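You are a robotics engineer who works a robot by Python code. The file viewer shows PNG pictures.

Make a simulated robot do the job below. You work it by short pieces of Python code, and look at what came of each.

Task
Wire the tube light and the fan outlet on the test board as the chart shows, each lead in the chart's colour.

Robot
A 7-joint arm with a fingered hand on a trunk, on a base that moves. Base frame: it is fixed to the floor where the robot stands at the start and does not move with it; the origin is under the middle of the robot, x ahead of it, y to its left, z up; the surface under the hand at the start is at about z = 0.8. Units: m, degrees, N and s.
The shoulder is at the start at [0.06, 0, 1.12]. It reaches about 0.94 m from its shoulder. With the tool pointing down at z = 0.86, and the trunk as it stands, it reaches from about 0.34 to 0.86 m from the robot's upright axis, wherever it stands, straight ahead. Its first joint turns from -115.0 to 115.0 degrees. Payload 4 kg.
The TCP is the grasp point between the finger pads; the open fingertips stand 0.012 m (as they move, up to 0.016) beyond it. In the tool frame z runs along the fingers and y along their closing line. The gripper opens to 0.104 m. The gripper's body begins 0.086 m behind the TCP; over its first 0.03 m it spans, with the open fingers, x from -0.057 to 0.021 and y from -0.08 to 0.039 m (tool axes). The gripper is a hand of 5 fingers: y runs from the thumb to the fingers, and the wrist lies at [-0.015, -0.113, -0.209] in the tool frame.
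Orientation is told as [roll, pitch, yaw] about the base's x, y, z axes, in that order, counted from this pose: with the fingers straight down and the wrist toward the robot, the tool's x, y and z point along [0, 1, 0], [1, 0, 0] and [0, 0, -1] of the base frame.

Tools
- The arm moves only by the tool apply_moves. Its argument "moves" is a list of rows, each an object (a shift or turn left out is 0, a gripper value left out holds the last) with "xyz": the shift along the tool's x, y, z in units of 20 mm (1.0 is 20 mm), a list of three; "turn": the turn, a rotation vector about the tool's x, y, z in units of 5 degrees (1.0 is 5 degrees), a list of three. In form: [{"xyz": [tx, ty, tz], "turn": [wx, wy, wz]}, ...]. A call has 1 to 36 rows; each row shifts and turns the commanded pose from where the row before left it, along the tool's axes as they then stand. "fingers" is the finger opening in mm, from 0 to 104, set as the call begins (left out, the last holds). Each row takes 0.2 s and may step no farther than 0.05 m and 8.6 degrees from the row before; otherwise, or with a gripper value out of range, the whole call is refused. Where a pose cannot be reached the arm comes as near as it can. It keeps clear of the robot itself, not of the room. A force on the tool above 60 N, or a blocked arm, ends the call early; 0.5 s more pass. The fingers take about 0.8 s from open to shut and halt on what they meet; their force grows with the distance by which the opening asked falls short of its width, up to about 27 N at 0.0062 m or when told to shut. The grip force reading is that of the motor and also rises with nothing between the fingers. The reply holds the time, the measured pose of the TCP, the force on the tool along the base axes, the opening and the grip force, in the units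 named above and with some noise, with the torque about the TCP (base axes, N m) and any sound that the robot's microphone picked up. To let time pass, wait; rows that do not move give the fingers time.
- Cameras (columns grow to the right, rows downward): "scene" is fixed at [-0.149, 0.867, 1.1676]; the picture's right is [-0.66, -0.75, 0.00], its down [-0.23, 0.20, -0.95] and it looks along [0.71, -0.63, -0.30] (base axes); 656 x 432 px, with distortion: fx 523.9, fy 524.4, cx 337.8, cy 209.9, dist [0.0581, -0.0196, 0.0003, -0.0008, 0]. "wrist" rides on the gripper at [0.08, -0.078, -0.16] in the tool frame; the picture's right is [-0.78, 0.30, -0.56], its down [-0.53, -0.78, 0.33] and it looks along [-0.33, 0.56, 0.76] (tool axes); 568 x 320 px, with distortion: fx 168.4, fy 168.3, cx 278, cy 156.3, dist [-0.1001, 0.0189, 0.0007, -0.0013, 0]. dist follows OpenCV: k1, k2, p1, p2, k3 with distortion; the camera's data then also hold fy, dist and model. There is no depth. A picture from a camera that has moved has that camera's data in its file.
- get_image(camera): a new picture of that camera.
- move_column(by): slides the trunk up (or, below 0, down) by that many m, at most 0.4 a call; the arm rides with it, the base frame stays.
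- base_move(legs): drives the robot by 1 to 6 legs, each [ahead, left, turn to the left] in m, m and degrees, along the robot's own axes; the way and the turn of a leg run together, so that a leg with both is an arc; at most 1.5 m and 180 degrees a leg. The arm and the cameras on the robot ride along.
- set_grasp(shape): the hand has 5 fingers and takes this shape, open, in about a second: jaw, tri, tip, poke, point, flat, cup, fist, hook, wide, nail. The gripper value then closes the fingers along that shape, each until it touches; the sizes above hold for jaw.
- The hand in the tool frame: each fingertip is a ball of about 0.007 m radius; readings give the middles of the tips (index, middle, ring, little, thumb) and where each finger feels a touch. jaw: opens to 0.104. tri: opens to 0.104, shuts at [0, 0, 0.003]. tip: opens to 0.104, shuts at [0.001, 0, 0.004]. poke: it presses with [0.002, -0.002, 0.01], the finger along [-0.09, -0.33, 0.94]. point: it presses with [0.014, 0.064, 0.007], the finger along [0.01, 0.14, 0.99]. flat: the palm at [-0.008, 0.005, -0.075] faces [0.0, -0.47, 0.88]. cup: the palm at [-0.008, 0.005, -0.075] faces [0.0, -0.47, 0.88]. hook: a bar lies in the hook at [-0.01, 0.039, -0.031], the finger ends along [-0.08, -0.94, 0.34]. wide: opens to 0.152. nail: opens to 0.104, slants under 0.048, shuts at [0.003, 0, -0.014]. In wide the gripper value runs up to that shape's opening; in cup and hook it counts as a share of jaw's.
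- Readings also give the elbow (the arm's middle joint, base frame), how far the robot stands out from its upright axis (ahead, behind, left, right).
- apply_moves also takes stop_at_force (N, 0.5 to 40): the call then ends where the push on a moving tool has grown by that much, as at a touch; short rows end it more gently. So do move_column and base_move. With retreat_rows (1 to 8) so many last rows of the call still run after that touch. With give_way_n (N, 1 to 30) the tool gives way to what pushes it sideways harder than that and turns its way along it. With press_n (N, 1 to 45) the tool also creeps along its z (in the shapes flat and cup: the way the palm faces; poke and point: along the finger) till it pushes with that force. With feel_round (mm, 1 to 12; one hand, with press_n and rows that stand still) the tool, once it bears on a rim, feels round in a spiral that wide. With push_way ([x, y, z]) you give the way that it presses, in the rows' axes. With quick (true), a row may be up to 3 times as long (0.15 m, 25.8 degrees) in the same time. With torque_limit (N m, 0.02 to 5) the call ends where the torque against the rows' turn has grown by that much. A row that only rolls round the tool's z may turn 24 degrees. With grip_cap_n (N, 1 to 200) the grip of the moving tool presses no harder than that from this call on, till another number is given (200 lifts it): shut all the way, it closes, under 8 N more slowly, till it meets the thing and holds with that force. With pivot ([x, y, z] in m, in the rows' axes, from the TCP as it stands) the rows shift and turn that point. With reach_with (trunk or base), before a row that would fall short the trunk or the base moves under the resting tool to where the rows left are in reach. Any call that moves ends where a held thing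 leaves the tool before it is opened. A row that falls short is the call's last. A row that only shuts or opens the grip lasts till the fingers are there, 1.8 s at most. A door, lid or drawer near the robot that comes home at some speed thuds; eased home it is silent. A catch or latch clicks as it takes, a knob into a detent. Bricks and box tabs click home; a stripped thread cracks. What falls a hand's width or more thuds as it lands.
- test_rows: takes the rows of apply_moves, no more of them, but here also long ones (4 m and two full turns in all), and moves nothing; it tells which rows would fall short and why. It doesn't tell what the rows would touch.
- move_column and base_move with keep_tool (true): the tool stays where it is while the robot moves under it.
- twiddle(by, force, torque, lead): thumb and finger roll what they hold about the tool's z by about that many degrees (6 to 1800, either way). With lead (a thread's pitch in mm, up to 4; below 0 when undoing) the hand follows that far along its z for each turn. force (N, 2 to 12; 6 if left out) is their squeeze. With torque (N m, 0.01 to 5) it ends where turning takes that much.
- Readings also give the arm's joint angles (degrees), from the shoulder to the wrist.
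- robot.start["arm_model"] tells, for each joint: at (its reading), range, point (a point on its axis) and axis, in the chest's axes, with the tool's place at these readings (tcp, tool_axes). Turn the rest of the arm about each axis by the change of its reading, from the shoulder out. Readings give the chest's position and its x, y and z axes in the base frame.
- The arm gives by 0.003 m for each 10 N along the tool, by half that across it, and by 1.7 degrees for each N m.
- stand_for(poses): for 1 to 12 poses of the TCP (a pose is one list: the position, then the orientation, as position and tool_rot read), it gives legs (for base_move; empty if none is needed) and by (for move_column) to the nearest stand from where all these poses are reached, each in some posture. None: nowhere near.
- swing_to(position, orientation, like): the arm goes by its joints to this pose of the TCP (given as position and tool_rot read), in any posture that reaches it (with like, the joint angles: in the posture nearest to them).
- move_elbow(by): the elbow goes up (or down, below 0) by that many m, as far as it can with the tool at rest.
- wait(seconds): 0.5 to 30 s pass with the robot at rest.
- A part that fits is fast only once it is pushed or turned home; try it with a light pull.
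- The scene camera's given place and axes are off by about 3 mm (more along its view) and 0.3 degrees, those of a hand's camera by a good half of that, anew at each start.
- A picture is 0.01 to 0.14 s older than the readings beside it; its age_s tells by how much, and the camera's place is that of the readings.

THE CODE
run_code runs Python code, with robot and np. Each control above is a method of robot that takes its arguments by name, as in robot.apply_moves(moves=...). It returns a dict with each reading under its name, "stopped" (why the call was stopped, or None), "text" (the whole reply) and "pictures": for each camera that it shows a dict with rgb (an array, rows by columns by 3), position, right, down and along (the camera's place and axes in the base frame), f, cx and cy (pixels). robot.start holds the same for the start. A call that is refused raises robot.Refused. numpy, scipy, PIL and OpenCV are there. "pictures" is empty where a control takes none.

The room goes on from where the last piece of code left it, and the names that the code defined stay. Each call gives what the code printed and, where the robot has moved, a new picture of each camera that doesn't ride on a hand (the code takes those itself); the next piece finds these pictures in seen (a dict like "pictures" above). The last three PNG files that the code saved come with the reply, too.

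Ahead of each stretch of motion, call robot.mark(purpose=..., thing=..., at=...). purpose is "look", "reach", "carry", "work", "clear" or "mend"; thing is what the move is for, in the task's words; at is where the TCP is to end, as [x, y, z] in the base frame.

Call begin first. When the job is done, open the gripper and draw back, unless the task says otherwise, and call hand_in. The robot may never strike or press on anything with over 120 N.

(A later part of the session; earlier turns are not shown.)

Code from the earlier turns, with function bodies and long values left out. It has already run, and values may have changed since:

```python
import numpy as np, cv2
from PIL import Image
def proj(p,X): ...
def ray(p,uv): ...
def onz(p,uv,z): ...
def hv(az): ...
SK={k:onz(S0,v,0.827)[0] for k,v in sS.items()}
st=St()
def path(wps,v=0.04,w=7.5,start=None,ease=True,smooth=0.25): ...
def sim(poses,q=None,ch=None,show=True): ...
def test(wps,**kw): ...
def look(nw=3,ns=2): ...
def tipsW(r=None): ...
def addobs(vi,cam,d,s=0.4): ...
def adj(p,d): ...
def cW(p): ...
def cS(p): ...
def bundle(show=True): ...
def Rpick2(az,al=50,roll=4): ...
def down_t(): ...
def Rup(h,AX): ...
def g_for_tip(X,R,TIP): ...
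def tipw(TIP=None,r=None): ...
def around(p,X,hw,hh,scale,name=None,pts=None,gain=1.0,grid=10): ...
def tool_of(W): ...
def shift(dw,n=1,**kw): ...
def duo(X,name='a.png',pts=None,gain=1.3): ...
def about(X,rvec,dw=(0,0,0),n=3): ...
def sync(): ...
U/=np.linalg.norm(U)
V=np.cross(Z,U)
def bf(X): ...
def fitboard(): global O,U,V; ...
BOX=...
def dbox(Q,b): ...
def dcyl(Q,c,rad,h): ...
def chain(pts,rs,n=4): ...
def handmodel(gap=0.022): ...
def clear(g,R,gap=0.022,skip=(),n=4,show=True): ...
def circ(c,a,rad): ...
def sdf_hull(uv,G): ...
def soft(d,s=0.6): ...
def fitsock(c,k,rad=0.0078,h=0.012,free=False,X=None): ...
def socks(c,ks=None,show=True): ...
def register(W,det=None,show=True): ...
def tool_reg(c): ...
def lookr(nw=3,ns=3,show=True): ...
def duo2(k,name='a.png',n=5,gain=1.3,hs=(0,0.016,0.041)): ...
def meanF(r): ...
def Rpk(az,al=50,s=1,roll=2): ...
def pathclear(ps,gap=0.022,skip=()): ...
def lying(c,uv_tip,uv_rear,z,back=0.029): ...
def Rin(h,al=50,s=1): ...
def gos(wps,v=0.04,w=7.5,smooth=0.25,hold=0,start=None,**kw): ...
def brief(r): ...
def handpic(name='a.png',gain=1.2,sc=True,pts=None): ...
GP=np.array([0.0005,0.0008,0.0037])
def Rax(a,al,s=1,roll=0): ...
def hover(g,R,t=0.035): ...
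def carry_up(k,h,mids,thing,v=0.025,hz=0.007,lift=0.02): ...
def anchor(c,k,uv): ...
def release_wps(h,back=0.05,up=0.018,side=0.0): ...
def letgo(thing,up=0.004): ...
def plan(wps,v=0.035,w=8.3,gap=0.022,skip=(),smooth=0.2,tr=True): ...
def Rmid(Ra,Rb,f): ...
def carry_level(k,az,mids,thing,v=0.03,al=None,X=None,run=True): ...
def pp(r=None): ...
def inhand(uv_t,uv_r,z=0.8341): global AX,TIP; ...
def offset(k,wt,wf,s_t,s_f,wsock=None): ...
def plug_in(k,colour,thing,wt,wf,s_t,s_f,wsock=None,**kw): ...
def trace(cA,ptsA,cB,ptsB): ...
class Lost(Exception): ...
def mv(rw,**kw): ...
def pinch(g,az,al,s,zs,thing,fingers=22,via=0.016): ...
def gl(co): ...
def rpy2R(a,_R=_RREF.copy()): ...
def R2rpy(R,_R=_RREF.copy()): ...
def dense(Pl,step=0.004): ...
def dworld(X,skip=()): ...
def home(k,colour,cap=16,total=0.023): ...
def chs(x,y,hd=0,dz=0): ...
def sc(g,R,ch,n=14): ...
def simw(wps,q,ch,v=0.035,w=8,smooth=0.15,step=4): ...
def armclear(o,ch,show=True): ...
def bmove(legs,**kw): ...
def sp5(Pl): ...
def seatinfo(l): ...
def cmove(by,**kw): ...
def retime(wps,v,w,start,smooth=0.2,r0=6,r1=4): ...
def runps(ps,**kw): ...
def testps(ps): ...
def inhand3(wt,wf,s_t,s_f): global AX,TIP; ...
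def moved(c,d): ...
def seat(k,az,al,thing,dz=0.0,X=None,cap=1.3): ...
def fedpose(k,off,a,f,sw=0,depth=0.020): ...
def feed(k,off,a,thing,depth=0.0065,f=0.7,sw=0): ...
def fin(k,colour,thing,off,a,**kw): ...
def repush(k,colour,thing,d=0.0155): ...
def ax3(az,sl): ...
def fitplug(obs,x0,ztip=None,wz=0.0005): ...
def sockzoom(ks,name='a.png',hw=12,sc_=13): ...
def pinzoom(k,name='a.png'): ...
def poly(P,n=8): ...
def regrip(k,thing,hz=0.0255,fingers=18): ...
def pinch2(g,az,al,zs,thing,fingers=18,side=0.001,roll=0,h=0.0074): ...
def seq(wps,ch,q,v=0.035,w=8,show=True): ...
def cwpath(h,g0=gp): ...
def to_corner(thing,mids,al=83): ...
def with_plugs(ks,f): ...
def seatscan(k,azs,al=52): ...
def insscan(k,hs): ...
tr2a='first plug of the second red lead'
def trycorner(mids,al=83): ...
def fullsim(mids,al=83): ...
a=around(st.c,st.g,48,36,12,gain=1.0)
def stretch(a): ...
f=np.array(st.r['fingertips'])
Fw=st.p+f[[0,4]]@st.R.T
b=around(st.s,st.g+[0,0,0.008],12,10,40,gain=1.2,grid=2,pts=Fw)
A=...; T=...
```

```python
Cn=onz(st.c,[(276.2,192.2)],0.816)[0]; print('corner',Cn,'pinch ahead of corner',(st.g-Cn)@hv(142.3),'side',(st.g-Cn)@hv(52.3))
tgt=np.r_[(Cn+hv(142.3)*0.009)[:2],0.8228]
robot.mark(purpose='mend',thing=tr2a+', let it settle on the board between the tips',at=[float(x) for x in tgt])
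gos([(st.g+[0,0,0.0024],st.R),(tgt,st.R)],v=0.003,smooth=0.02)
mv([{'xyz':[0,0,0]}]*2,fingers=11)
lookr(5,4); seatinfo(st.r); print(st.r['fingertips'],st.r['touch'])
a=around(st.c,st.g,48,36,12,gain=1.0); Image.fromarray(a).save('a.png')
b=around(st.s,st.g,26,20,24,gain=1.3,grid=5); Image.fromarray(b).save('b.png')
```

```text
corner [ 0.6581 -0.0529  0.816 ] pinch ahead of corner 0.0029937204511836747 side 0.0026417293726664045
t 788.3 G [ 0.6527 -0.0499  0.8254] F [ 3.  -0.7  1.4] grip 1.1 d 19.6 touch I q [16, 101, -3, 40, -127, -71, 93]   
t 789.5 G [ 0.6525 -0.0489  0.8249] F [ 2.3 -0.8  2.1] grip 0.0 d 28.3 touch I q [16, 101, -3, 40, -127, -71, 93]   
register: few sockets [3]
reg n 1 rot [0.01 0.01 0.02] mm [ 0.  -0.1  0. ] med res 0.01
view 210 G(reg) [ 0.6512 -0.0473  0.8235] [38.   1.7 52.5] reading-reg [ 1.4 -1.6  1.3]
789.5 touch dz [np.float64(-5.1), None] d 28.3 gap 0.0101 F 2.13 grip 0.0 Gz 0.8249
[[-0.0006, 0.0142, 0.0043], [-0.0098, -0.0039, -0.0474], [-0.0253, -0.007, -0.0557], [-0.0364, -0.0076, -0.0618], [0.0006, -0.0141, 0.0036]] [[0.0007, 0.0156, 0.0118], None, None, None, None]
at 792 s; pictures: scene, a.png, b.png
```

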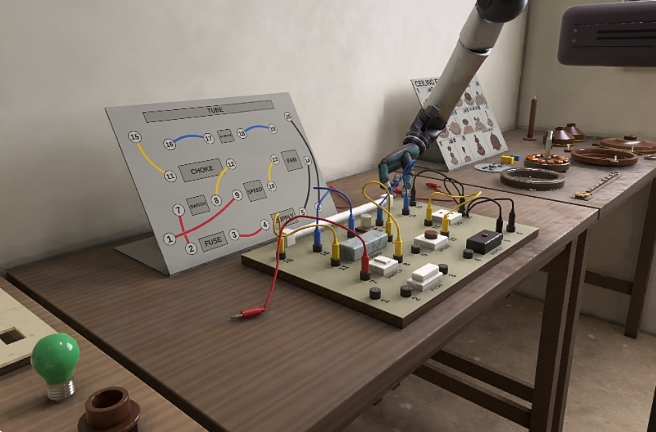

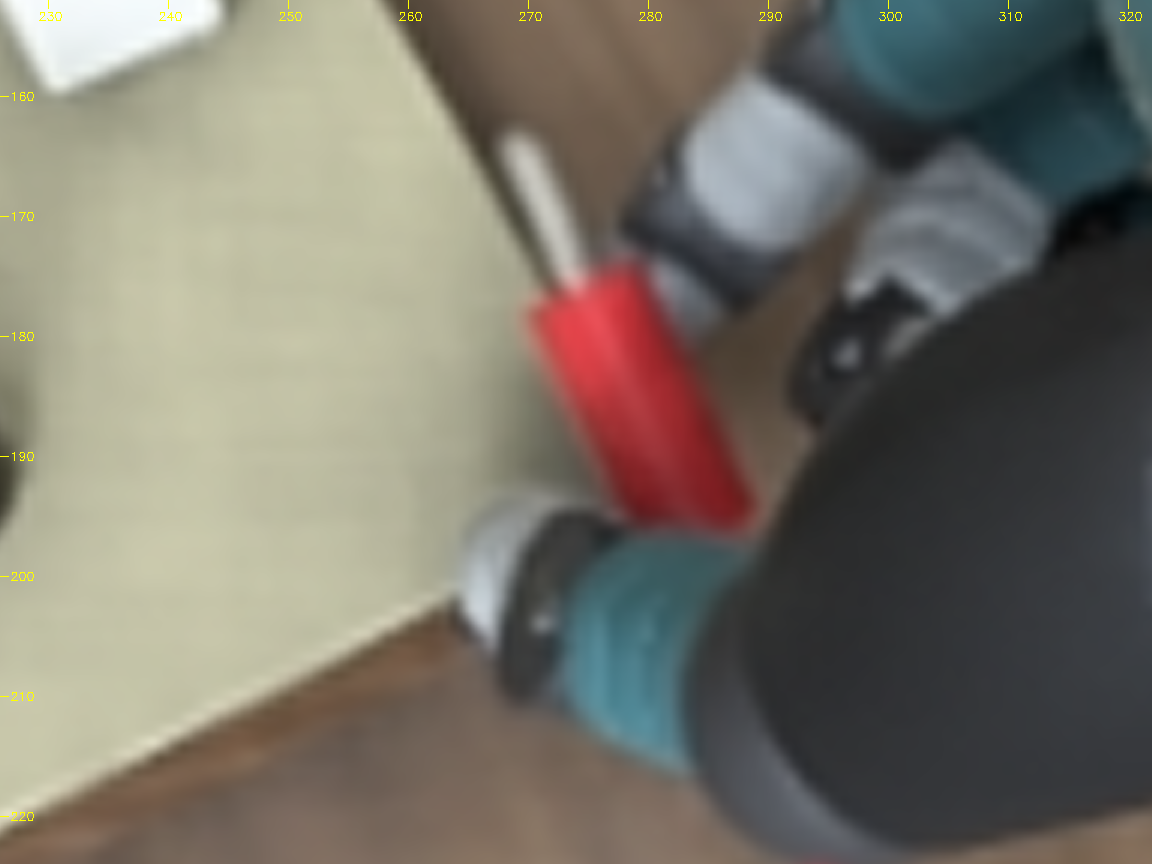

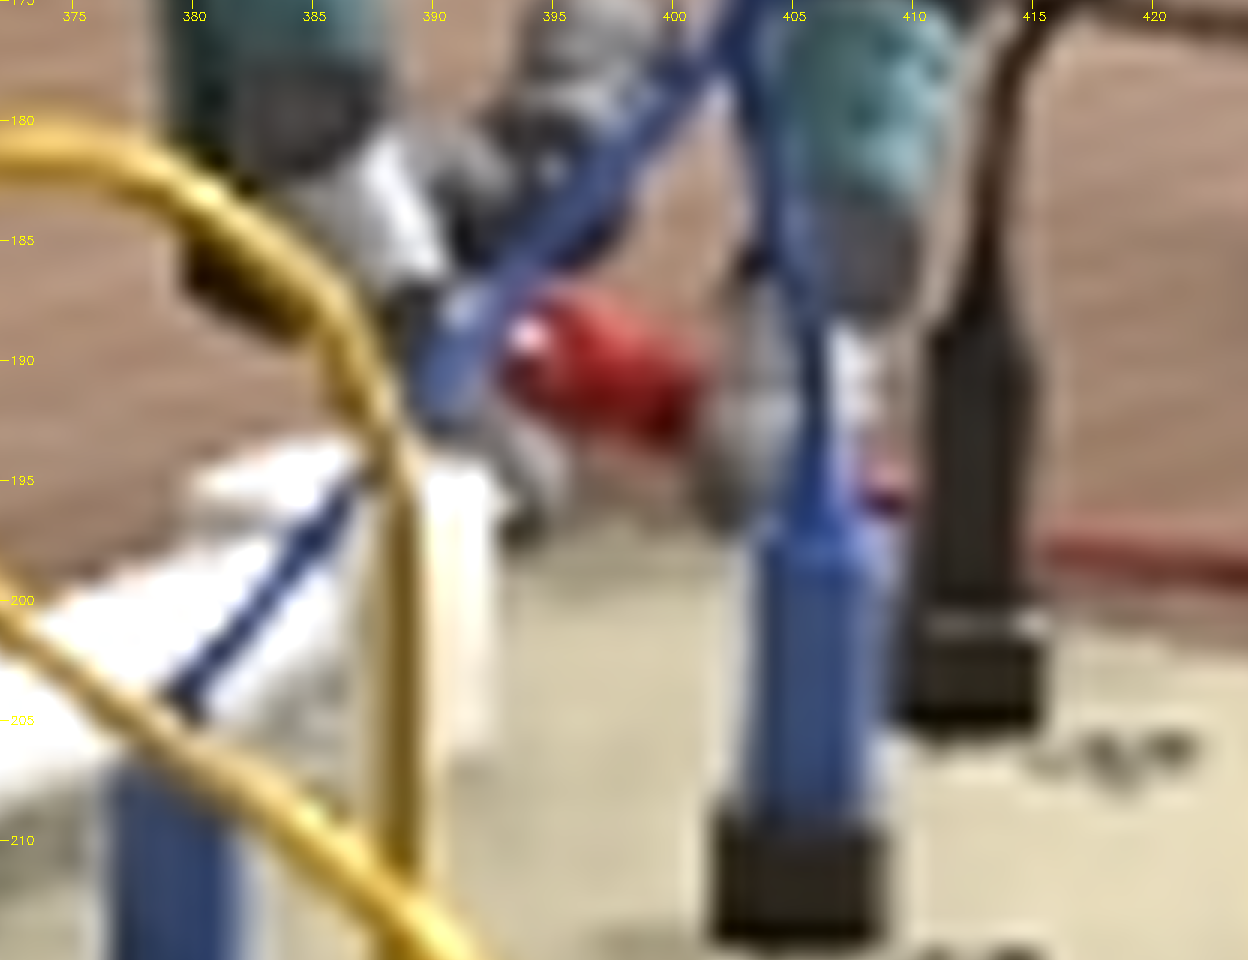

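```python
T,A=fitplug([(st.c,(268.8,163.5),0),(st.c,(274.2,176),0.016),(st.c,(283,195.5),0.041),(st.s,(391,188),0),(st.s,(394.5,189.3),0.016),(st.s,(399.8,191.7),0.041)],np.r_[0.648,-0.026,0.84,100,-15])
for s_ in (0,0.016,0.032,0.041):
    P=T-A*s_; print(s_,np.round(P,4),'tool',np.round((P-st.p)@st.R*1000,1),'UV from corner',np.round([(P-Cn)@U*1000,(P-Cn)@V*1000],1))
f=np.array(st.r['fingertips']); Fw=st.p+f[[0,4]]@st.R.T; print(Fw,np.round((Fw-Cn)@np.array([U,V]).T*1000,1))
print(SK[20],BOX)
Image.fromarray(np.clip(st.c['rgb'],0,255).astype(np.uint8)).resize((1136,640)).save('c.png')
```

```text
tip [ 0.6538 -0.0247  0.8436] az 95.2 slope -24.4 sd [0.3 0.3 0.5 0.7 1.4] res [-0.4 -0.9  0.1 -0.5  0.6  0.8  0.1  0.2  0.3  0.4  0.6  0.3]
0 [ 0.6538 -0.0247  0.8436] tool [22.4 19.7 -5.4] UV from corner [-0.6 28.5]
0.016 [ 0.6551 -0.0392  0.837 ] tool [10.4  9.2 -6. ] UV from corner [-1.2 13.9]
0.032 [ 0.6564 -0.0537  0.8304] tool [-1.7 -1.3 -6.7] UV from corner [-1.7 -0.7]
0.041 [ 0.6572 -0.0619  0.8267] tool [-8.5 -7.2 -7. ] UV from corner [-2.1 -8.9]
[[ 0.6597 -0.037   0.822 ]
 [ 0.6421 -0.0591  0.8241]] [[  3.6  15.5]
 [-16.7  -4.2]]
[ 0.5899 -0.0266  0.8281] {'board': (0, 0.34, 0, 0.48, -0.016, 0), 'fan': (0.14, 0.19, 0.055, 0.105, 0, 0.013), 'speed': (0.092, 0.138, 0.195, 0.245, 0, 0.013), 'knob': (0.103, 0.127, 0.208, 0.232, 0, 0.025), 'supply': (0.016, 0.054, 0.134, 0.206, 0, 0.025), 'fuse': (0.02, 0.05, 0.335, 0.4, 0, 0.024), 'switch': (0.095, 0.135, 0.349, 0.391, 0, 0.019), 'choke': (0.167, 0.203, 0.279, 0.381, 0, 0.028), 'starter': (0.238, 0.262, 0.222, 0.258, 0, 0.007), 'tube': (0.302, 0.326, 0.069, 0.411, 0, 0.029), 'can': (0.242, 0.258, 0.231, 0.249, 0, 0.032), 'cord1819': (0.228, 0.258, 0.088, 0.2, 0.045, 0.125), 'cord1617': (0.245, 0.33, 0.25, 0.4, 0.045, 0.105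)}
at 792 s; pictures: c.png
```

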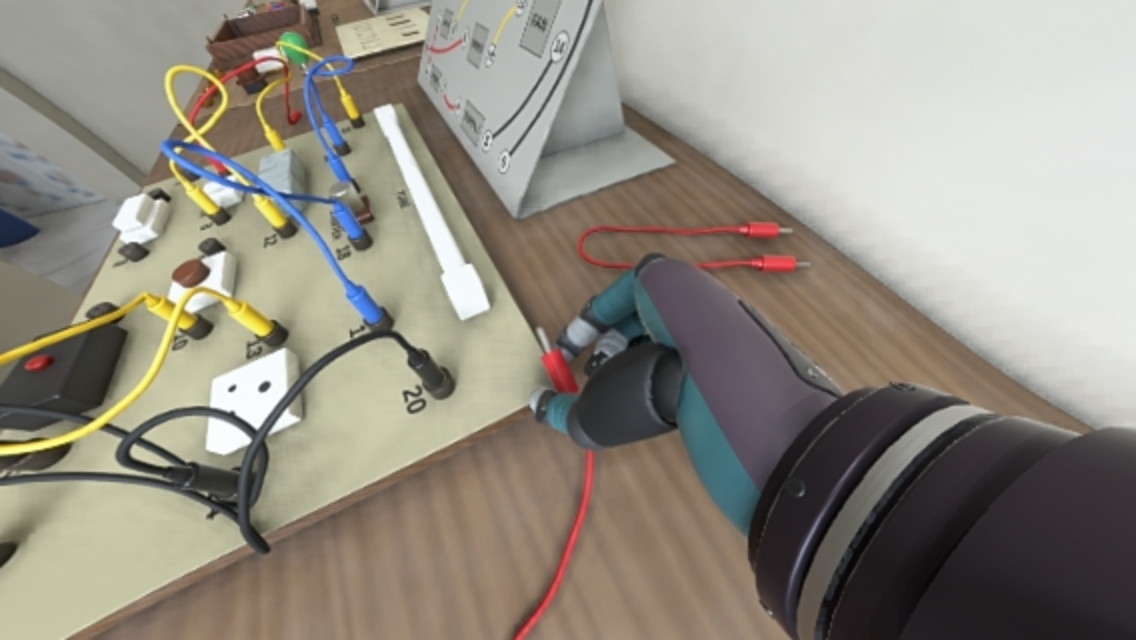

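```python
tg=np.array([0.628,-0.112,0.8095]); Rt=Rpk(100,83,1,0)
wps=[(st.g+[0,0,0.006],st.R),(np.array([0.648,-0.075,0.830]),Rpk(130,62,1,1)),(tg+[0.003,0.006,0.012],Rpk(106,79,1,0)),(tg,Rt)]
ps=path(wps,v=0.008,w=5,start=(st.g,st.R),smooth=0.1); o=sim(ps); print(np.round(o[:,5])); pathclear(ps,0.012); testps(ps)
robot.mark(purpose='mend',thing=tr2a+', cradle it',at=[float(x) for x in st.g+[0,0,0.004]])
gos([(st.g+[0,0,0.004],st.R)],v=0.004,hold=3,fingers=0,grip_cap_n=3)
lookr(4,3); seatinfo(st.r); print(st.r['fingertips'],st.r['touch']); handpic()
```

```text
sim n 13 end [ 22.  83.   5.  91. -40. -30.  11.   0.] min [  15.   83.   -5.   40. -125.  -71.   11.    0.] max [ 28. 101.  10.  91. -40. -25.  92.   0.]
[-71. -66. -61. -57. -51. -46. -40. -34. -29. -25. -26. -28. -30.]
path clearance [(14.8, 'index', 'table', 12), (17.7, 'index', 'board', 0), (18.1, 'index', 'table', 11)]
every row is in reach
t 793.7 G [ 0.6504 -0.0483  0.8289] F [-0.1  0.5  0.1] grip 3.2 d 12.6 touch I q [16, 100, -3, 41, -127, -71, 93]   
register: few sockets [3]
reg n 1 rot [-0.02  0.06 -0.01] mm [0.1 0.1 0.2] med res 0.02
view 211 G(reg) [ 0.6514 -0.0481  0.8281] [38.   1.9 52.5] reading-reg [-1.  -0.2  0.8]
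793.7 touch dz [np.float64(13.3), None] d 12.6 gap 0.0002 F 0.07 grip 3.2 Gz 0.8289
[[0.0019, 0.0066, 0.0044], [-0.0095, -0.0052, -0.0526], [-0.0252, -0.0057, -0.0612], [-0.0363, -0.0072, -0.0665], [0.0005, -0.006, 0.0029]] [[0.0023, 0.0079, -0.0123], None, None, None, None]
at 794 s; pictures: scene, a.png
```

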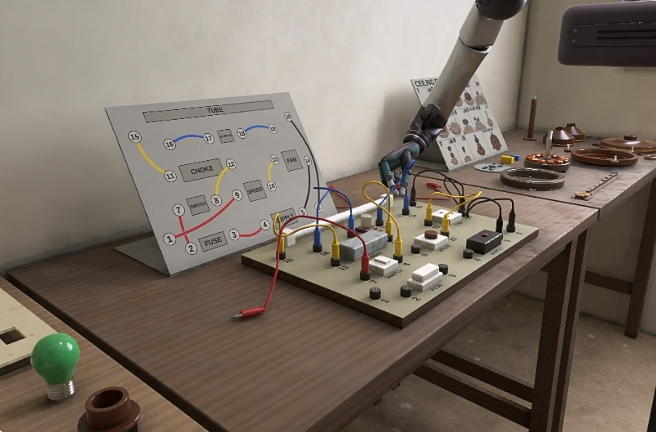

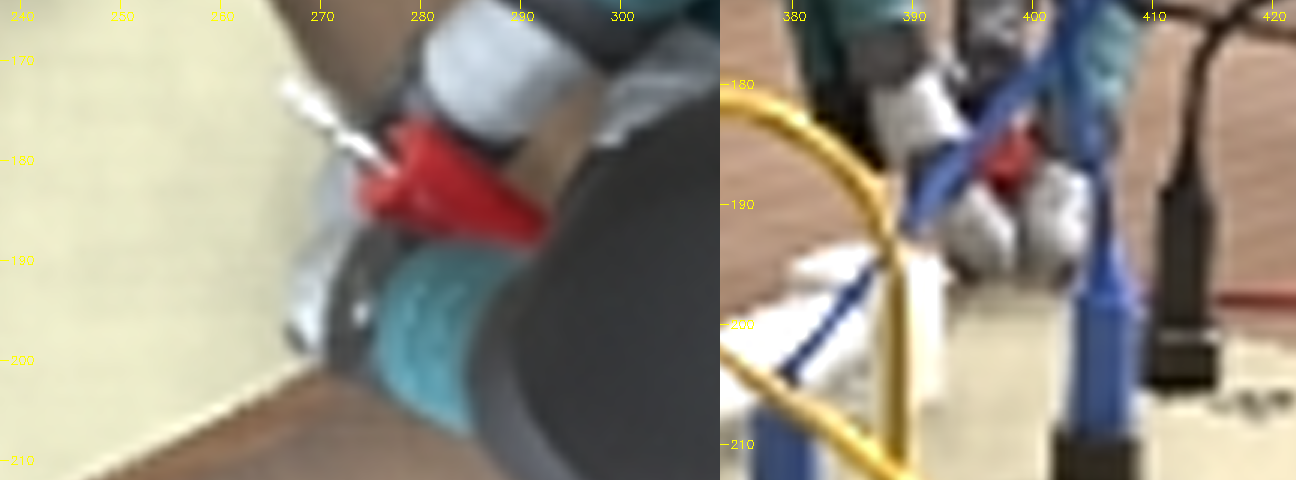

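```python
robot.mark(purpose='mend',thing=tr2a+', lay it on the table for a fresh pinch',at=[float(x) for x in tg])
wps=[(np.array([0.648,-0.075,0.830]),Rpk(130,62,1,1)),(tg+[0.003,0.006,0.012],Rpk(106,79,1,0)),(tg,Rt)]
gos(wps,v=0.008,w=5,smooth=0.1)
lookr(3,2); handpic(sc=False); print(st.r['touch'])
```

```text
t 796.9 G [ 0.6268 -0.1119  0.8116] F [ 0.9  0.7 -0.7] grip 2.8 d 11.7 touch I q [26, 83, 9, 92, -38, -28, 5]   
register: few sockets []
view 212 G(reg) [ 0.6285 -0.1121  0.8102] [7.1 0.1 9.8] reading-reg [-1.6  0.1  1.4]
[[0.0023, 0.0083, -0.0111], None, None, None, None]
at 797 s; pictures: scene, a.png
```

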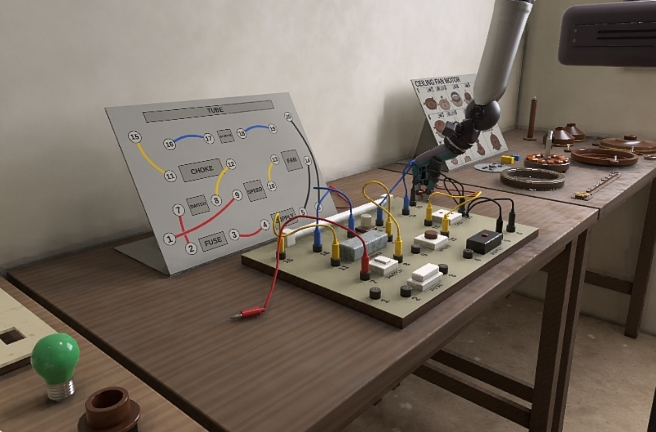

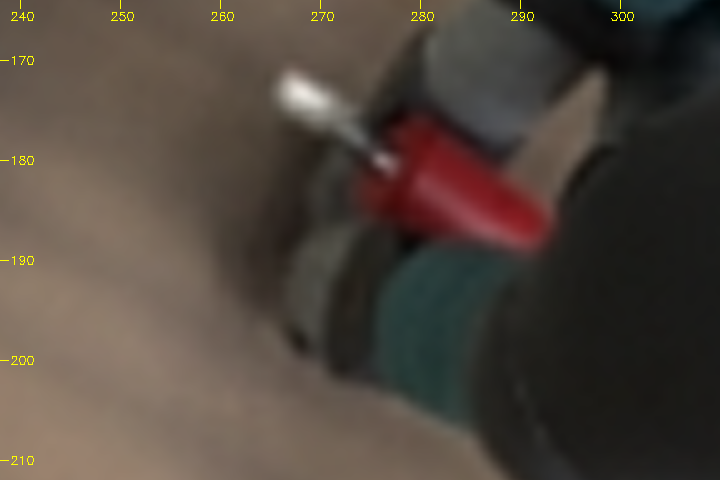

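```python
mv([{'xyz':[0,0,0]}]*3,fingers=22); print(st.r['text'][-300:])
lookr(4,2); Image.fromarray(around(st.c,st.g,48,36,12,gain=1.5)).save('a.png'); print(st.r['touch'])
```

```text
t 798.4 G [ 0.6269 -0.1117  0.8117] F [-0.   0.2  0.2] grip 0.1 d 38.2  q [25, 83, 9, 92, -38, -28, 5]   
nts allow a turn about the tool's z of: [60.0, -10.0]
trunk travel left (down, up): [-0.901, 0.089]
robot x, y, heading: [0.091, -0.0662, 0.3]
stands out: [0.58, 0.276, 0.276, 0.276]
chest position: [0.0947, -0.0626, 1.3246]
chest axes: [[1.0, 0.006, -0.0018], [-0.006, 1.0, 0.0], [0.0018, 0.0, 1.0]]
register: few sockets []
view 213 G(reg) [ 0.6286 -0.1118  0.8103] [7.1 0.1 9.9] reading-reg [-1.7  0.1  1.4]
Traceback (most recent call last):
  File "code337", line 2, in <module>
    lookr(4,2); Image.fromarray(around(st.c,st.g,48,36,12,gain=1.5)).save('a.png'); print(st.r['touch'])
                                                                                          ~~~~^^^^^^^^^
KeyError: 'touch'
at 798 s; pictures: scene, a.png
```

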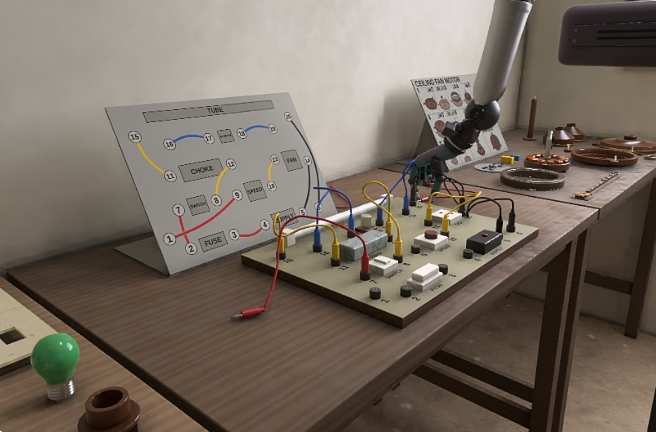

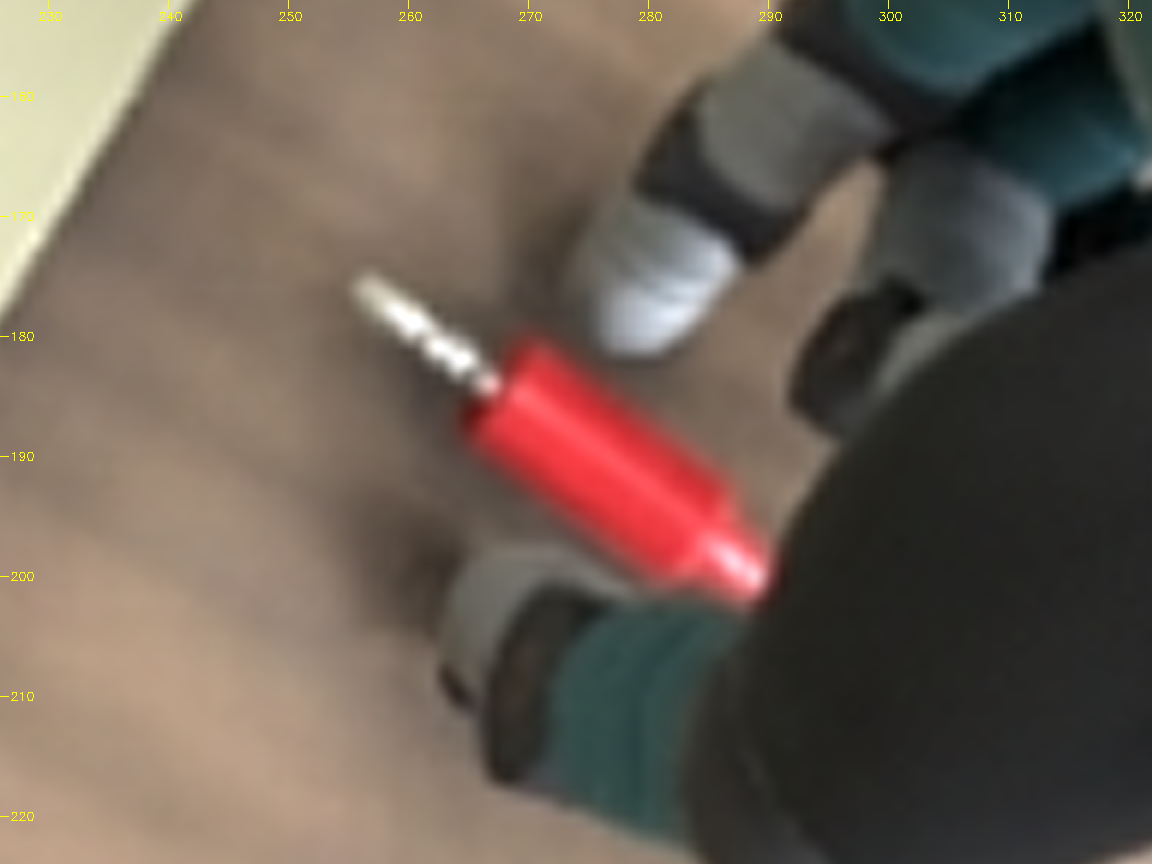

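```python
g,az=lying(st.c,(256,175.3),(283.7,196.5),0.8062,back=0.032)
r=pinch2(g,az,83,0.7998,tr2a,fingers=18,side=0.0005,h=0.0064)
lookr(4,2); handpic(sc=False); print(st.r['fingertips'],st.r['touch'])
```

```text
az 89.4 len 41.7 pinch [ 0.6293 -0.1189  0.8062]
t 799.5 G [ 0.629  -0.1198  0.8078] F [-1.4  1.2  6.8] grip 0.1 d 31.1 touch IT q [21, 83, 6, 93, -23, -32, 5]   
t 800.6 G [ 0.6286 -0.1202  0.8081] F [-1.4  0.8  7.9] grip 5.1 d 22.4 touch IT q [21, 83, 6, 93, -23, -31, 5]   
800.6 touch dz [np.float64(-1.8), np.float64(-5.7)] d 22.4 gap 0.0042 F 7.9 grip 5.1 Gz 0.8081
pp [ 0.0011 -0.0027  0.0044]
register: few sockets []
view 214 G(reg) [ 0.6294 -0.1187  0.8081] [ 7.   0.1 -1. ] reading-reg [-0.8 -1.4 -0. ]
[[0.001, 0.0082, 0.0042], [-0.0078, -0.0028, -0.0484], [-0.0248, -0.0066, -0.0568], [-0.0356, -0.0081, -0.0627], [0.0011, -0.0142, 0.0046]] [[0.0017, 0.0032, 0.0061], None, None, None, [-0.0024, -0.0137, 0.0099]]
at 801 s; pictures: scene, a.png
```

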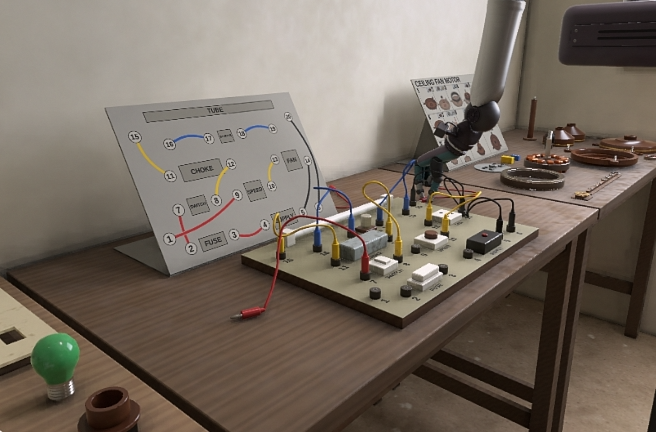

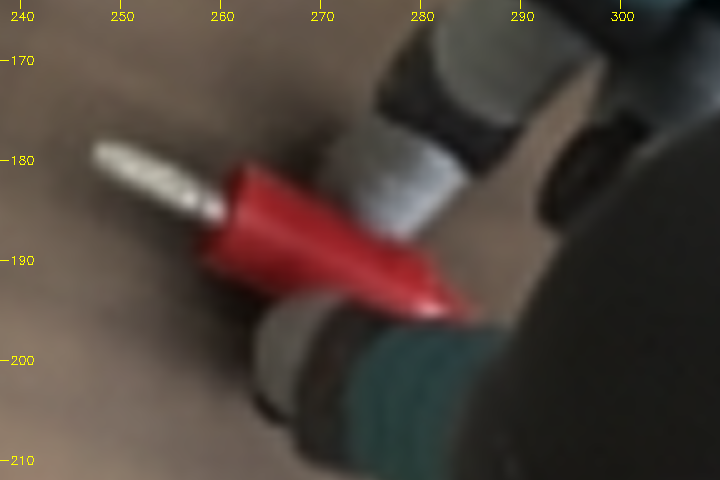

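```python
robot.mark(purpose='carry',thing=tr2a+' to the corner of the board, to seat it',at=[0.652,-0.048,0.834])
mv(shift([0,0,0.0016],1)+[{'xyz':[0,0,0]}]*2); seatinfo(st.r); print(pp())
st.g=st.g+[0,0,0.0003]
Cr=np.array([0.659,-0.0545,0.816]); X8=Cr+hv(142.3)*0.0085; Rs=Rpk(142.3,83)
wps=[(st.g+[0,0,0.015],st.R),(np.array([0.625,-0.112,0.836]),Rpk(112,83)),(np.array([0.645,-0.08,0.846]),Rpk(136,83)),(X8+[0.002,-0.004,0.026],Rs),(X8+[0,0,0.018],Rs)]
ps=path(wps,v=0.02,w=8,start=(st.g,st.R),smooth=0.1); o=sim(ps); print(np.round(o[:,5]),np.abs(np.diff(o[:,:7],axis=0)).max()); pathclear(ps,0.012)
if o[:,5].max()<-12:
    gos([(st.g+[0,0,0.013],st.R)],v=0.006)
    gos(wps,v=0.02,w=8,smooth=0.1); lookr(4,2); seatinfo(st.r); print(pp())
    E=np.array([Cr,Cr-U*0.02,Cr-U*0.04,Cr+V*0.02,Cr+V*0.04,Cr-U*0.06])
    Image.fromarray(around(st.c,st.g,45,32,12,gain=1.0,pts=E)).save('a.png')
```

```text
t 801.4 G [ 0.6288 -0.12    0.8081] F [-1.9  0.3  5.6] grip 4.8 d 22.1 touch IT q [21, 83, 6, 93, -23, -31, 5]   
801.4 touch dz [np.float64(-1.4), np.float64(-5.9)] d 22.1 gap 0.0037 F 5.64 grip 4.8 Gz 0.8081
[ 0.0004 -0.0025  0.0033]
sim n 10 end [  16.   82.    6.   77. -112.  -31.   52.    0.] min [  16.   80.    6.   77. -113.  -31.    5.    0.] max [ 39.  83.  26.  94. -23.  -9.  53.   0.]
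[-31. -28. -23. -18.  -9. -16. -23. -29. -31. -31.] 23.771770704713866
path clearance [(22.6, 'index', 'table', 0), (23.9, 'index', 'board', 9), (30.4, 'index', 'board', 8)]
at 801 s; pictures: scene
```

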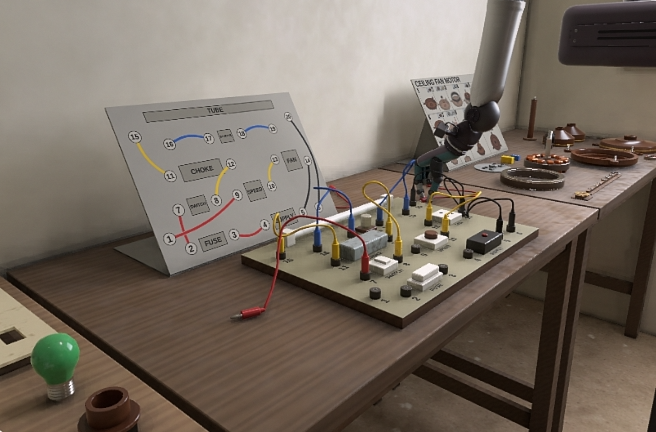

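```python
wps=[(st.g+[0,0,0.015],st.R),(np.array([0.592,-0.118,0.828]),Rpk(104,83)),(np.array([0.588,-0.108,0.834]),Rpk(126,83)),(np.array([0.632,-0.082,0.845]),Rpk(140,83)),(X8+[0.0,-0.004,0.026],Rs),(X8+[0,0,0.018],Rs)]
ps=path(wps,v=0.02,w=6,start=(st.g,st.R),smooth=0.1); o=sim(ps); print(np.round(o[:,5]),np.abs(np.diff(o[:,:7],axis=0)).max()); pathclear(ps,0.012)
if o[:,5].max()<-13:
    gos([(st.g+[0,0,0.013],st.R)],v=0.006)
    gos(wps,v=0.02,w=6,smooth=0.1); lookr(4,2); seatinfo(st.r); print(pp())
    E=np.array([Cr,Cr-U*0.02,Cr-U*0.04,Cr+V*0.02,Cr+V*0.04,Cr-U*0.06])
    Image.fromarray(around(st.c,st.g,45,32,12,gain=1.0,pts=E)).save('a.png')
```

```text
sim n 13 end [  16.   82.    5.   77. -111.  -32.   52.    0.] min [  16.   79.    5.   77. -112.  -32.    4.    0.] max [ 37.  82.  18.  97. -23. -17.  52.   0.]
[-31. -30. -28. -26. -23. -20. -17. -18. -24. -29. -31. -32. -32.] 15.784077951654893
path clearance [(23.1, 'index', 'table', 0), (23.9, 'index', 'board', 12), (30.0, 'index', 'board', 11)]
t 802.6 G [ 0.628  -0.119   0.8213] F [-0.2  1.2  0.5] grip 4.9 d 21.5 touch IT q [21, 81, 6, 95, -23, -32, 5]   
t 805.4 G [ 0.6514 -0.0487  0.8351] F [ 0.3 -0.8 -0.9] grip 5.2 d 22.9 touch IT q [17, 82, 7, 77, -113, -31, 52]   
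register: few sockets []
view 215 G(reg) [ 0.6534 -0.0483  0.8333] [ 7.   1.9 52.6] reading-reg [-2.  -0.4  1.7]
805.4 touch dz [np.float64(-0.3), np.float64(-2.4)] d 22.9 gap 0.0044 F -0.9 grip 5.2 Gz 0.8351
[ 0.001 -0.002  0.004]
at 806 s; pictures: scene, a.png
```

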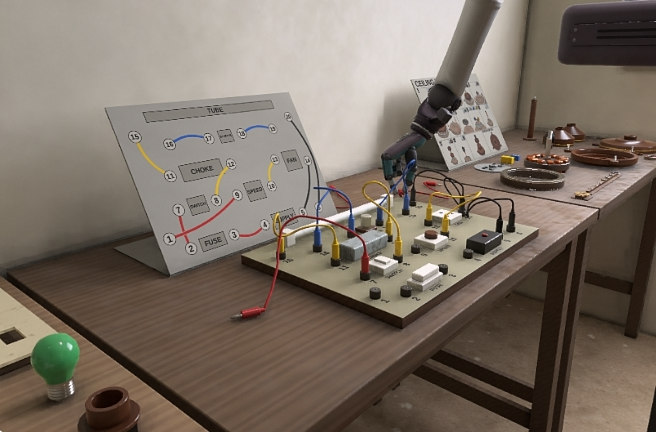

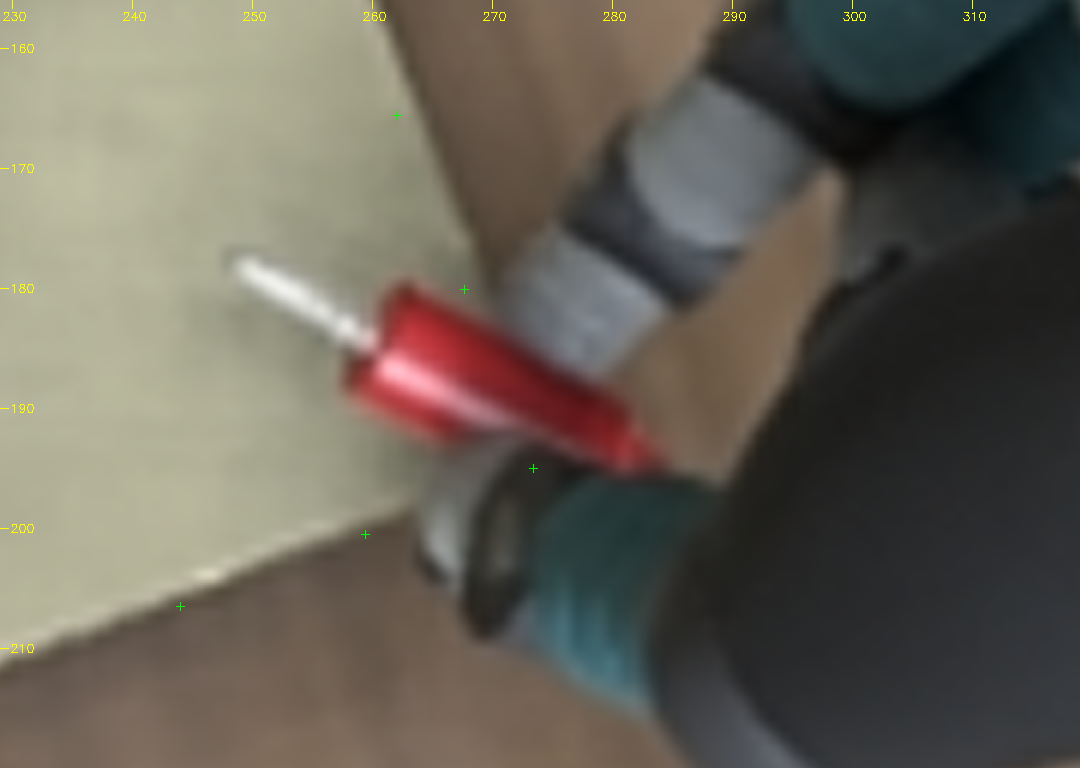

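```python
Cn=onz(st.c,[(274.7,194.3)],0.816)[0]; print('corner',Cn)
def corner1(Cn,thing,lever=0.0075,al=60,z0=0.8252,z1=0.8240):
    Ra=Rpk(142.3,st.hold['al']); X=Cn+hv(142.3)*lever; X=X-Ra[:,1]*(pp()[1]+0.0004-GP[1]); X[2]=0
    robot.mark(purpose='work',thing=thing+', seat it in the pinch',at=[float(X[0]),float(X[1]),0.826])
    gos([(X+[0,0,z0+0.004],Ra),(X+[0,0,z0],Ra)],v=0.005,smooth=0.05)
    gos([(X+[0,0,z1],Rpk(142.3,al))],v=0.001,w=7,hold=2,fingers=0,grip_cap_n=1.3)
    st.hold.update(al=al,az=142.3)
    lookr(5,3); print('pp',pp()); seatinfo(st.r); print(st.r['fingertips'][0],st.r['fingertips'][4])
    a=around(st.c,st.g,45,32,10,gain=1.0,pts=np.array([Cn,Cn-U*0.02,Cn-U*0.04,Cn+V*0.02,Cn+V*0.04])); b=around(st.s,st.g,16,16,20,gain=1.3,grid=5)
    Image.fromarray(np.hstack([a,b])).save('a.png')
corner1(Cn,tr2a)
```

```text
corner [ 0.6609 -0.054   0.816 ]
t 807.4 G [ 0.6542 -0.0492  0.826 ] F [-0.5 -0.4  3.6] grip 4.5 d 22.9 touch IT q [17, 83, 7, 75, -113, -31, 52]   
t 809.5 G [ 0.6554 -0.0496  0.8255] F [ 0.3 -0.9  3.6] grip 1.4 d 22.7 touch IT q [14, 95, -4, 50, -123, -62, 84]   
register: few sockets [1]
reg n 1 rot [ 0.04 -0.03  0.04] mm [-0.  -0.2 -0.1] med res 0.02
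view 216 G(reg) [ 0.655  -0.0484  0.8239] [30.1  2.  52.2] reading-reg [ 0.4 -1.2  1.7]
pp [ 0.0012 -0.0019  0.0045]
809.5 touch dz [np.float64(-1.0), np.float64(-1.8)] d 22.7 gap 0.0025 F 3.57 grip 1.4 Gz 0.8255
[0.0011, 0.0092, 0.0048] [0.0013, -0.0135, 0.0042]
at 810 s; pictures: scene, a.png
```

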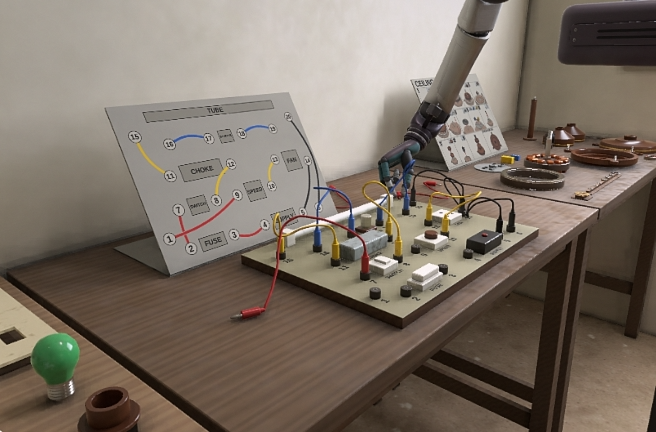

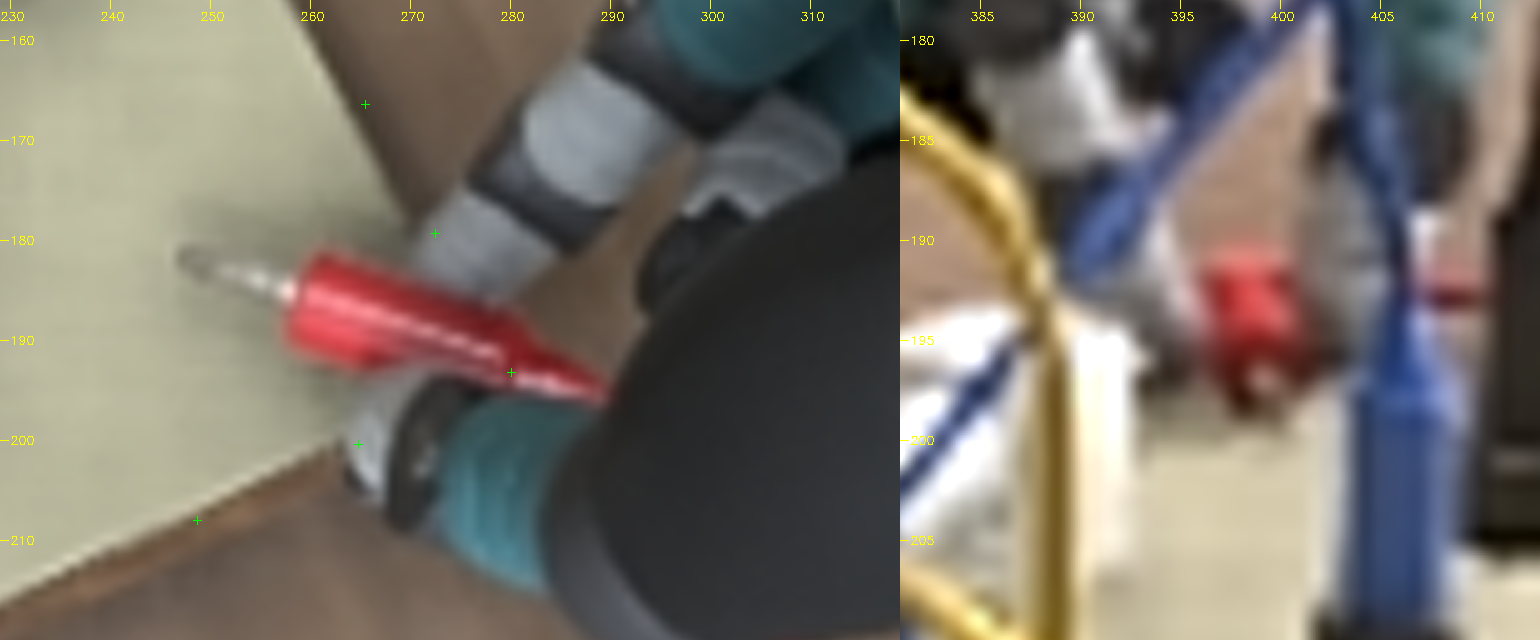

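```python
Cn=onz(st.c,[(278.5,192.05)],0.816)[0]; Pm=st.p+st.R@pp(); print('corner',Cn,'lever',(Pm-Cn)@hv(142.3),'side',(Pm-Cn)@hv(52.3),'z',Pm[2])
L=st.log
for i,l in enumerate(L):
    if 'touch' in l and 0.9<l.get('grasp_force',0)<1.8 and l['t']>380 and l['touch'][0] is not None:
        print('--')
        for m in L[i-1:i+4]:
            if 'touch' in m: seatinfo(m)
```

```text
corner [ 0.6596 -0.0521  0.816 ] lever 0.006954552900218247 side -0.0025461287807482134 z 0.823611175747205
--
424.8 touch dz [np.float64(-0.4), np.float64(0.1)] d 19.9 gap 0.0064 F 3.64 grip 7.7 Gz 0.8548
426.9 touch dz [np.float64(-0.8), np.float64(-0.0)] d 19.1 gap 0.0046 F 1.2 grip 1.7 Gz 0.8548
427.6 touch dz [np.float64(0.9), np.float64(-0.0)] d 13.8 gap 0.0017 F 0.42 grip 16.2 Gz 0.8545
429.6 touch dz [np.float64(1.1), np.float64(-0.6)] d 14.4 gap 0.0017 F 9.29 grip 15.4 Gz 0.8403
--
437.4 touch dz [np.float64(-1.8), np.float64(-0.3)] d 20.1 gap 0.0062 F 0.28 grip 5.3 Gz 0.8093
438.6 touch dz [np.float64(-5.8), np.float64(-2.3)] d 23.4 gap 0.0066 F 8.1 grip 1.0 Gz 0.8091
439.5 touch dz [np.float64(-2.5), np.float64(-2.0)] d 22.3 gap 0.0052 F 7.81 grip 5.1 Gz 0.8091
440.8 touch dz [np.float64(-0.2), np.float64(-1.9)] d 22.3 gap 0.0047 F -0.3 grip 5.0 Gz 0.8187
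443.7 touch dz [np.float64(-0.0), np.float64(-2.0)] d 22.1 gap 0.0059 F -0.3 grip 4.4 Gz 0.8483
--
445.2 touch dz [np.float64(-0.7), np.float64(-0.9)] d 22.1 gap 0.0069 F 5.0 grip 5.4 Gz 0.8379
446.9 touch dz [np.float64(-0.8), np.float64(-0.2)] d 24.7 gap 0.0093 F 1.56 grip 1.3 Gz 0.8348
447.7 touch dz [np.float64(-0.6), np.float64(0.1)] d 21.9 gap 0.0076 F 1.17 grip 8.1 Gz 0.8347
452.0 touch dz [np.float64(-0.2), np.float64(-0.6)] d 21.9 gap 0.0075 F -0.7 grip 8.2 Gz 0.9806
455.3 touch dz [np.float64(-0.2), np.float64(-0.3)] d 21.9 gap 0.0075 F -0.7 grip 7.8 Gz 1.0599
--
477.0 touch dz [np.float64(-1.1), np.float64(-2.2)] d 21.6 gap 0.0067 F 4.8 grip 3.5 Gz 0.8386
479.6 touch dz [np.float64(-0.8), np.float64(-1.5)] d 20.4 gap 0.0039 F 0.41 grip 1.5 Gz 0.8344
480.3 touch dz [np.float64(-0.8), np.float64(0.5)] d 17.0 gap 0.0045 F 0.74 grip 3.7 Gz 0.8343
486.8 touch dz [np.float64(0.6), np.float64(0.7)] d 17.0 gap 0.004 F -0.7 grip 3.6 Gz 0.867
489.0 touch dz [np.float64(1.1), np.float64(0.1)] d 16.6 gap 0.0019 F 3.08 grip 7.8 Gz 0.8545
--
512.2 touch dz [np.float64(-0.5), np.float64(-2.4)] d 21.3 gap 0.0058 F 8.6 grip 4.6 Gz 0.84
513.7 touch dz [np.float64(-1.0), np.float64(-0.9)] d 23.9 gap 0.0049 F 2.68 grip 1.3 Gz 0.836
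514.5 touch dz [np.float64(-0.2), np.float64(-0.3)] d 22.5 gap 0.0058 F 1.89 grip 6.3 Gz 0.8358
519.1 touch dz [np.float64(0.4), np.float64(-1.2)] d 22.5 gap 0.0067 F 0.0 grip 3.4 Gz 0.8646
524.2 touch dz [np.float64(-0.4), np.float64(-1.2)] d 17.5 gap 0.0043 F 2.48 grip 6.8 Gz 0.8533
--
560.4 touch dz [np.float64(-0.3), np.float64(-2.2)] d 19.5 gap 0.0 F 6.2 grip 5.1 Gz 0.8398
563.2 touch dz [np.float64(-0.5), np.float64(-1.5)] d 20.2 gap 0.0 F 6.59 grip 1.6 Gz 0.8369
564.1 touch dz [np.float64(-0.7), np.float64(-1.6)] d 20.5 gap 0.0 F 4.0 grip 1.2 Gz 0.8369
564.9 touch dz [np.float64(-0.7), np.float64(-1.1)] d 21.7 gap 0.0 F 4.01 grip 7.2 Gz 0.8367
569.3 touch dz [np.float64(-0.1), np.float64(-0.5)] d 20.9 gap 0.0 F -0.6 grip 2.9 Gz 0.8642
--
563.2 touch dz [np.float64(-0.5), np.float64(-1.5)] d 20.2 gap 0.0 F 6.59 grip 1.6 Gz 0.8369
564.1 touch dz [np.float64(-0.7), np.float64(-1.6)] d 20.5 gap 0.0 F 4.0 grip 1.2 Gz 0.8369
564.9 touch dz [np.float64(-0.7), np.float64(-1.1)] d 21.7 gap 0.0 F 4.01 grip 7.2 Gz 0.8367
569.3 touch dz [np.float64(-0.1), np.float64(-0.5)] d 20.9 gap 0.0 F -0.6 grip 2.9 Gz 0.8642
571.5 touch dz [np.float64(0.6), np.float64(1.0)] d 21.3 gap 0.0 F 2.09 grip 3.2 Gz 0.8556
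--
590.7 touch dz [np.float64(-0.3), np.float64(-1.5)] d 21.7 gap 0.0045 F 4.3 grip 5.3 Gz 0.8378
592.9 touch dz [np.float64(0.4), np.float64(-0.8)] d 22.1 gap 0.0018 F 1.58 grip 1.2 Gz 0.8362
593.7 touch dz [np.float64(-0.8), np.float64(-0.6)] d 19.5 gap 0.0013 F 1.06 grip 6.6 Gz 0.8361
598.0 touch dz [np.float64(-0.8), np.float64(-0.1)] d 20.7 gap 0.0011 F 0.8 grip 6.5 Gz 0.869
599.7 touch dz [np.float64(-0.7), np.float64(-1.7)] d 20.6 gap 0.001 F 3.86 grip 6.8 Gz 0.8566
--
631.3 touch dz [np.float64(-1.0), np.float64(-0.3)] d 22.6 gap 0.0054 F 4.5 grip 5.3 Gz 0.837
633.2 touch dz [np.float64(-0.7), np.float64(-0.6)] d 24.0 gap 0.0052 F 1.43 grip 1.5 Gz 0.8349
634.7 touch dz [np.float64(-0.4), np.float64(-0.4)] d 21.0 gap 0.0061 F 1.15 grip 7.2 Gz 0.8343
642.3 touch dz [np.float64(0.8), np.float64(-0.4)] d 21.3 gap 0.006 F -0.4 grip 7.4 Gz 0.8628
650.4 touch dz [np.float64(-0.8), np.float64(0.1)] d 20.2 gap 0.006 F 4.79 grip 6.8 Gz 0.8513
--
699.8 touch dz [np.float64(-1.4), np.float64(-0.7)] d 21.8 gap 0.0063 F 5.7 grip 5.0 Gz 0.8255
702.1 touch dz [np.float64(0.1), np.float64(-0.1)] d 23.2 gap 0.0056 F 1.51 grip 1.4 Gz 0.8219
703.0 touch dz [np.float64(-0.1), np.float64(0.3)] d 20.4 gap 0.0047 F 1.43 grip 6.3 Gz 0.8215
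706.1 touch dz [np.float64(-1.1), np.float64(0.6)] d 22.3 gap 0.0047 F -0.3 grip 6.0 Gz 1.0214
710.9 touch dz [np.float64(-0.2), np.float64(-0.2)] d 21.9 gap 0.005 F -0.1 grip 5.8 Gz 1.3456
--
784.1 touch dz [np.float64(-0.6), np.float64(-1.2)] d 21.0 gap 0.0077 F 4.8 grip 5.1 Gz 0.8241
787.1 touch dz [np.float64(3.3), np.float64(-3.0)] d 20.0 gap 0.0077 F 0.18 grip 1.6 Gz 0.8219
788.3 touch dz [np.float64(-6.1), None] d 19.6 gap 0.0076 F 1.4 grip 1.1 Gz 0.8254
789.5 touch dz [np.float64(-5.1), None] d 28.3 gap 0.0101 F 2.13 grip 0.0 Gz 0.8249
793.7 touch dz [np.float64(13.3), None] d 12.6 gap 0.0002 F 0.07 grip 3.2 Gz 0.8289
--
787.1 touch dz [np.float64(3.3), np.float64(-3.0)] d 20.0 gap 0.0077 F 0.18 grip 1.6 Gz 0.8219
788.3 touch dz [np.float64(-6.1), None] d 19.6 gap 0.0076 F 1.4 grip 1.1 Gz 0.8254
789.5 touch dz [np.float64(-5.1), None] d 28.3 gap 0.0101 F 2.13 grip 0.0 Gz 0.8249
793.7 touch dz [np.float64(13.3), None] d 12.6 gap 0.0002 F 0.07 grip 3.2 Gz 0.8289
796.9 touch dz [np.float64(15.2), None] d 11.7 gap 0.0002 F -0.7 grip 2.8 Gz 0.8116
--
807.4 touch dz [np.float64(0.4), np.float64(-2.6)] d 22.9 gap 0.0044 F 3.6 grip 4.5 Gz 0.826
809.5 touch dz [np.float64(-1.0), np.float64(-1.8)] d 22.7 gap 0.0025 F 3.57 grip 1.4 Gz 0.8255
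at 810 s; pictures: none, as the robot has not moved
```

```python
gos([(st.g+hv(52.3)*0.0018-hv(142.3)*0.0014+[0,0,-0.0005],Rpk(142.3,52))],v=0.001,w=3,hold=2)
st.hold.update(al=52)
lookr(5,3); print('pp',pp()); seatinfo(st.r); print(st.r['fingertips'][0],st.r['fingertips'][4])
a=around(st.c,st.g,45,32,10,gain=1.0); b=around(st.s,st.g,16,16,20,gain=1.3,grid=5)
Image.fromarray(np.hstack([a,b])).save('a.png')
```

```text
t 811.0 G [ 0.6565 -0.0486  0.8245] F [-0.1 -0.1  1.7] grip 1.3 d 22.9 touch IT q [15, 102, -5, 38, -124, -72, 94]   
register: few sockets [3]
reg n 1 rot [-0.    0.03  0.01] mm [ 0.1 -0.   0.1] med res 0.01
view 217 G(reg) [ 0.6564 -0.0483  0.8234] [38.   1.9 52.5] reading-reg [ 0.1 -0.3  1.1]
pp [ 0.001  -0.002   0.0042]
811.0 touch dz [np.float64(-0.2), np.float64(-1.0)] d 22.9 gap 0.0026 F 1.66 grip 1.3 Gz 0.8245
[0.0011, 0.0092, 0.0048] [0.0009, -0.0137, 0.0036]
at 811 s; pictures: scene, a.png
```

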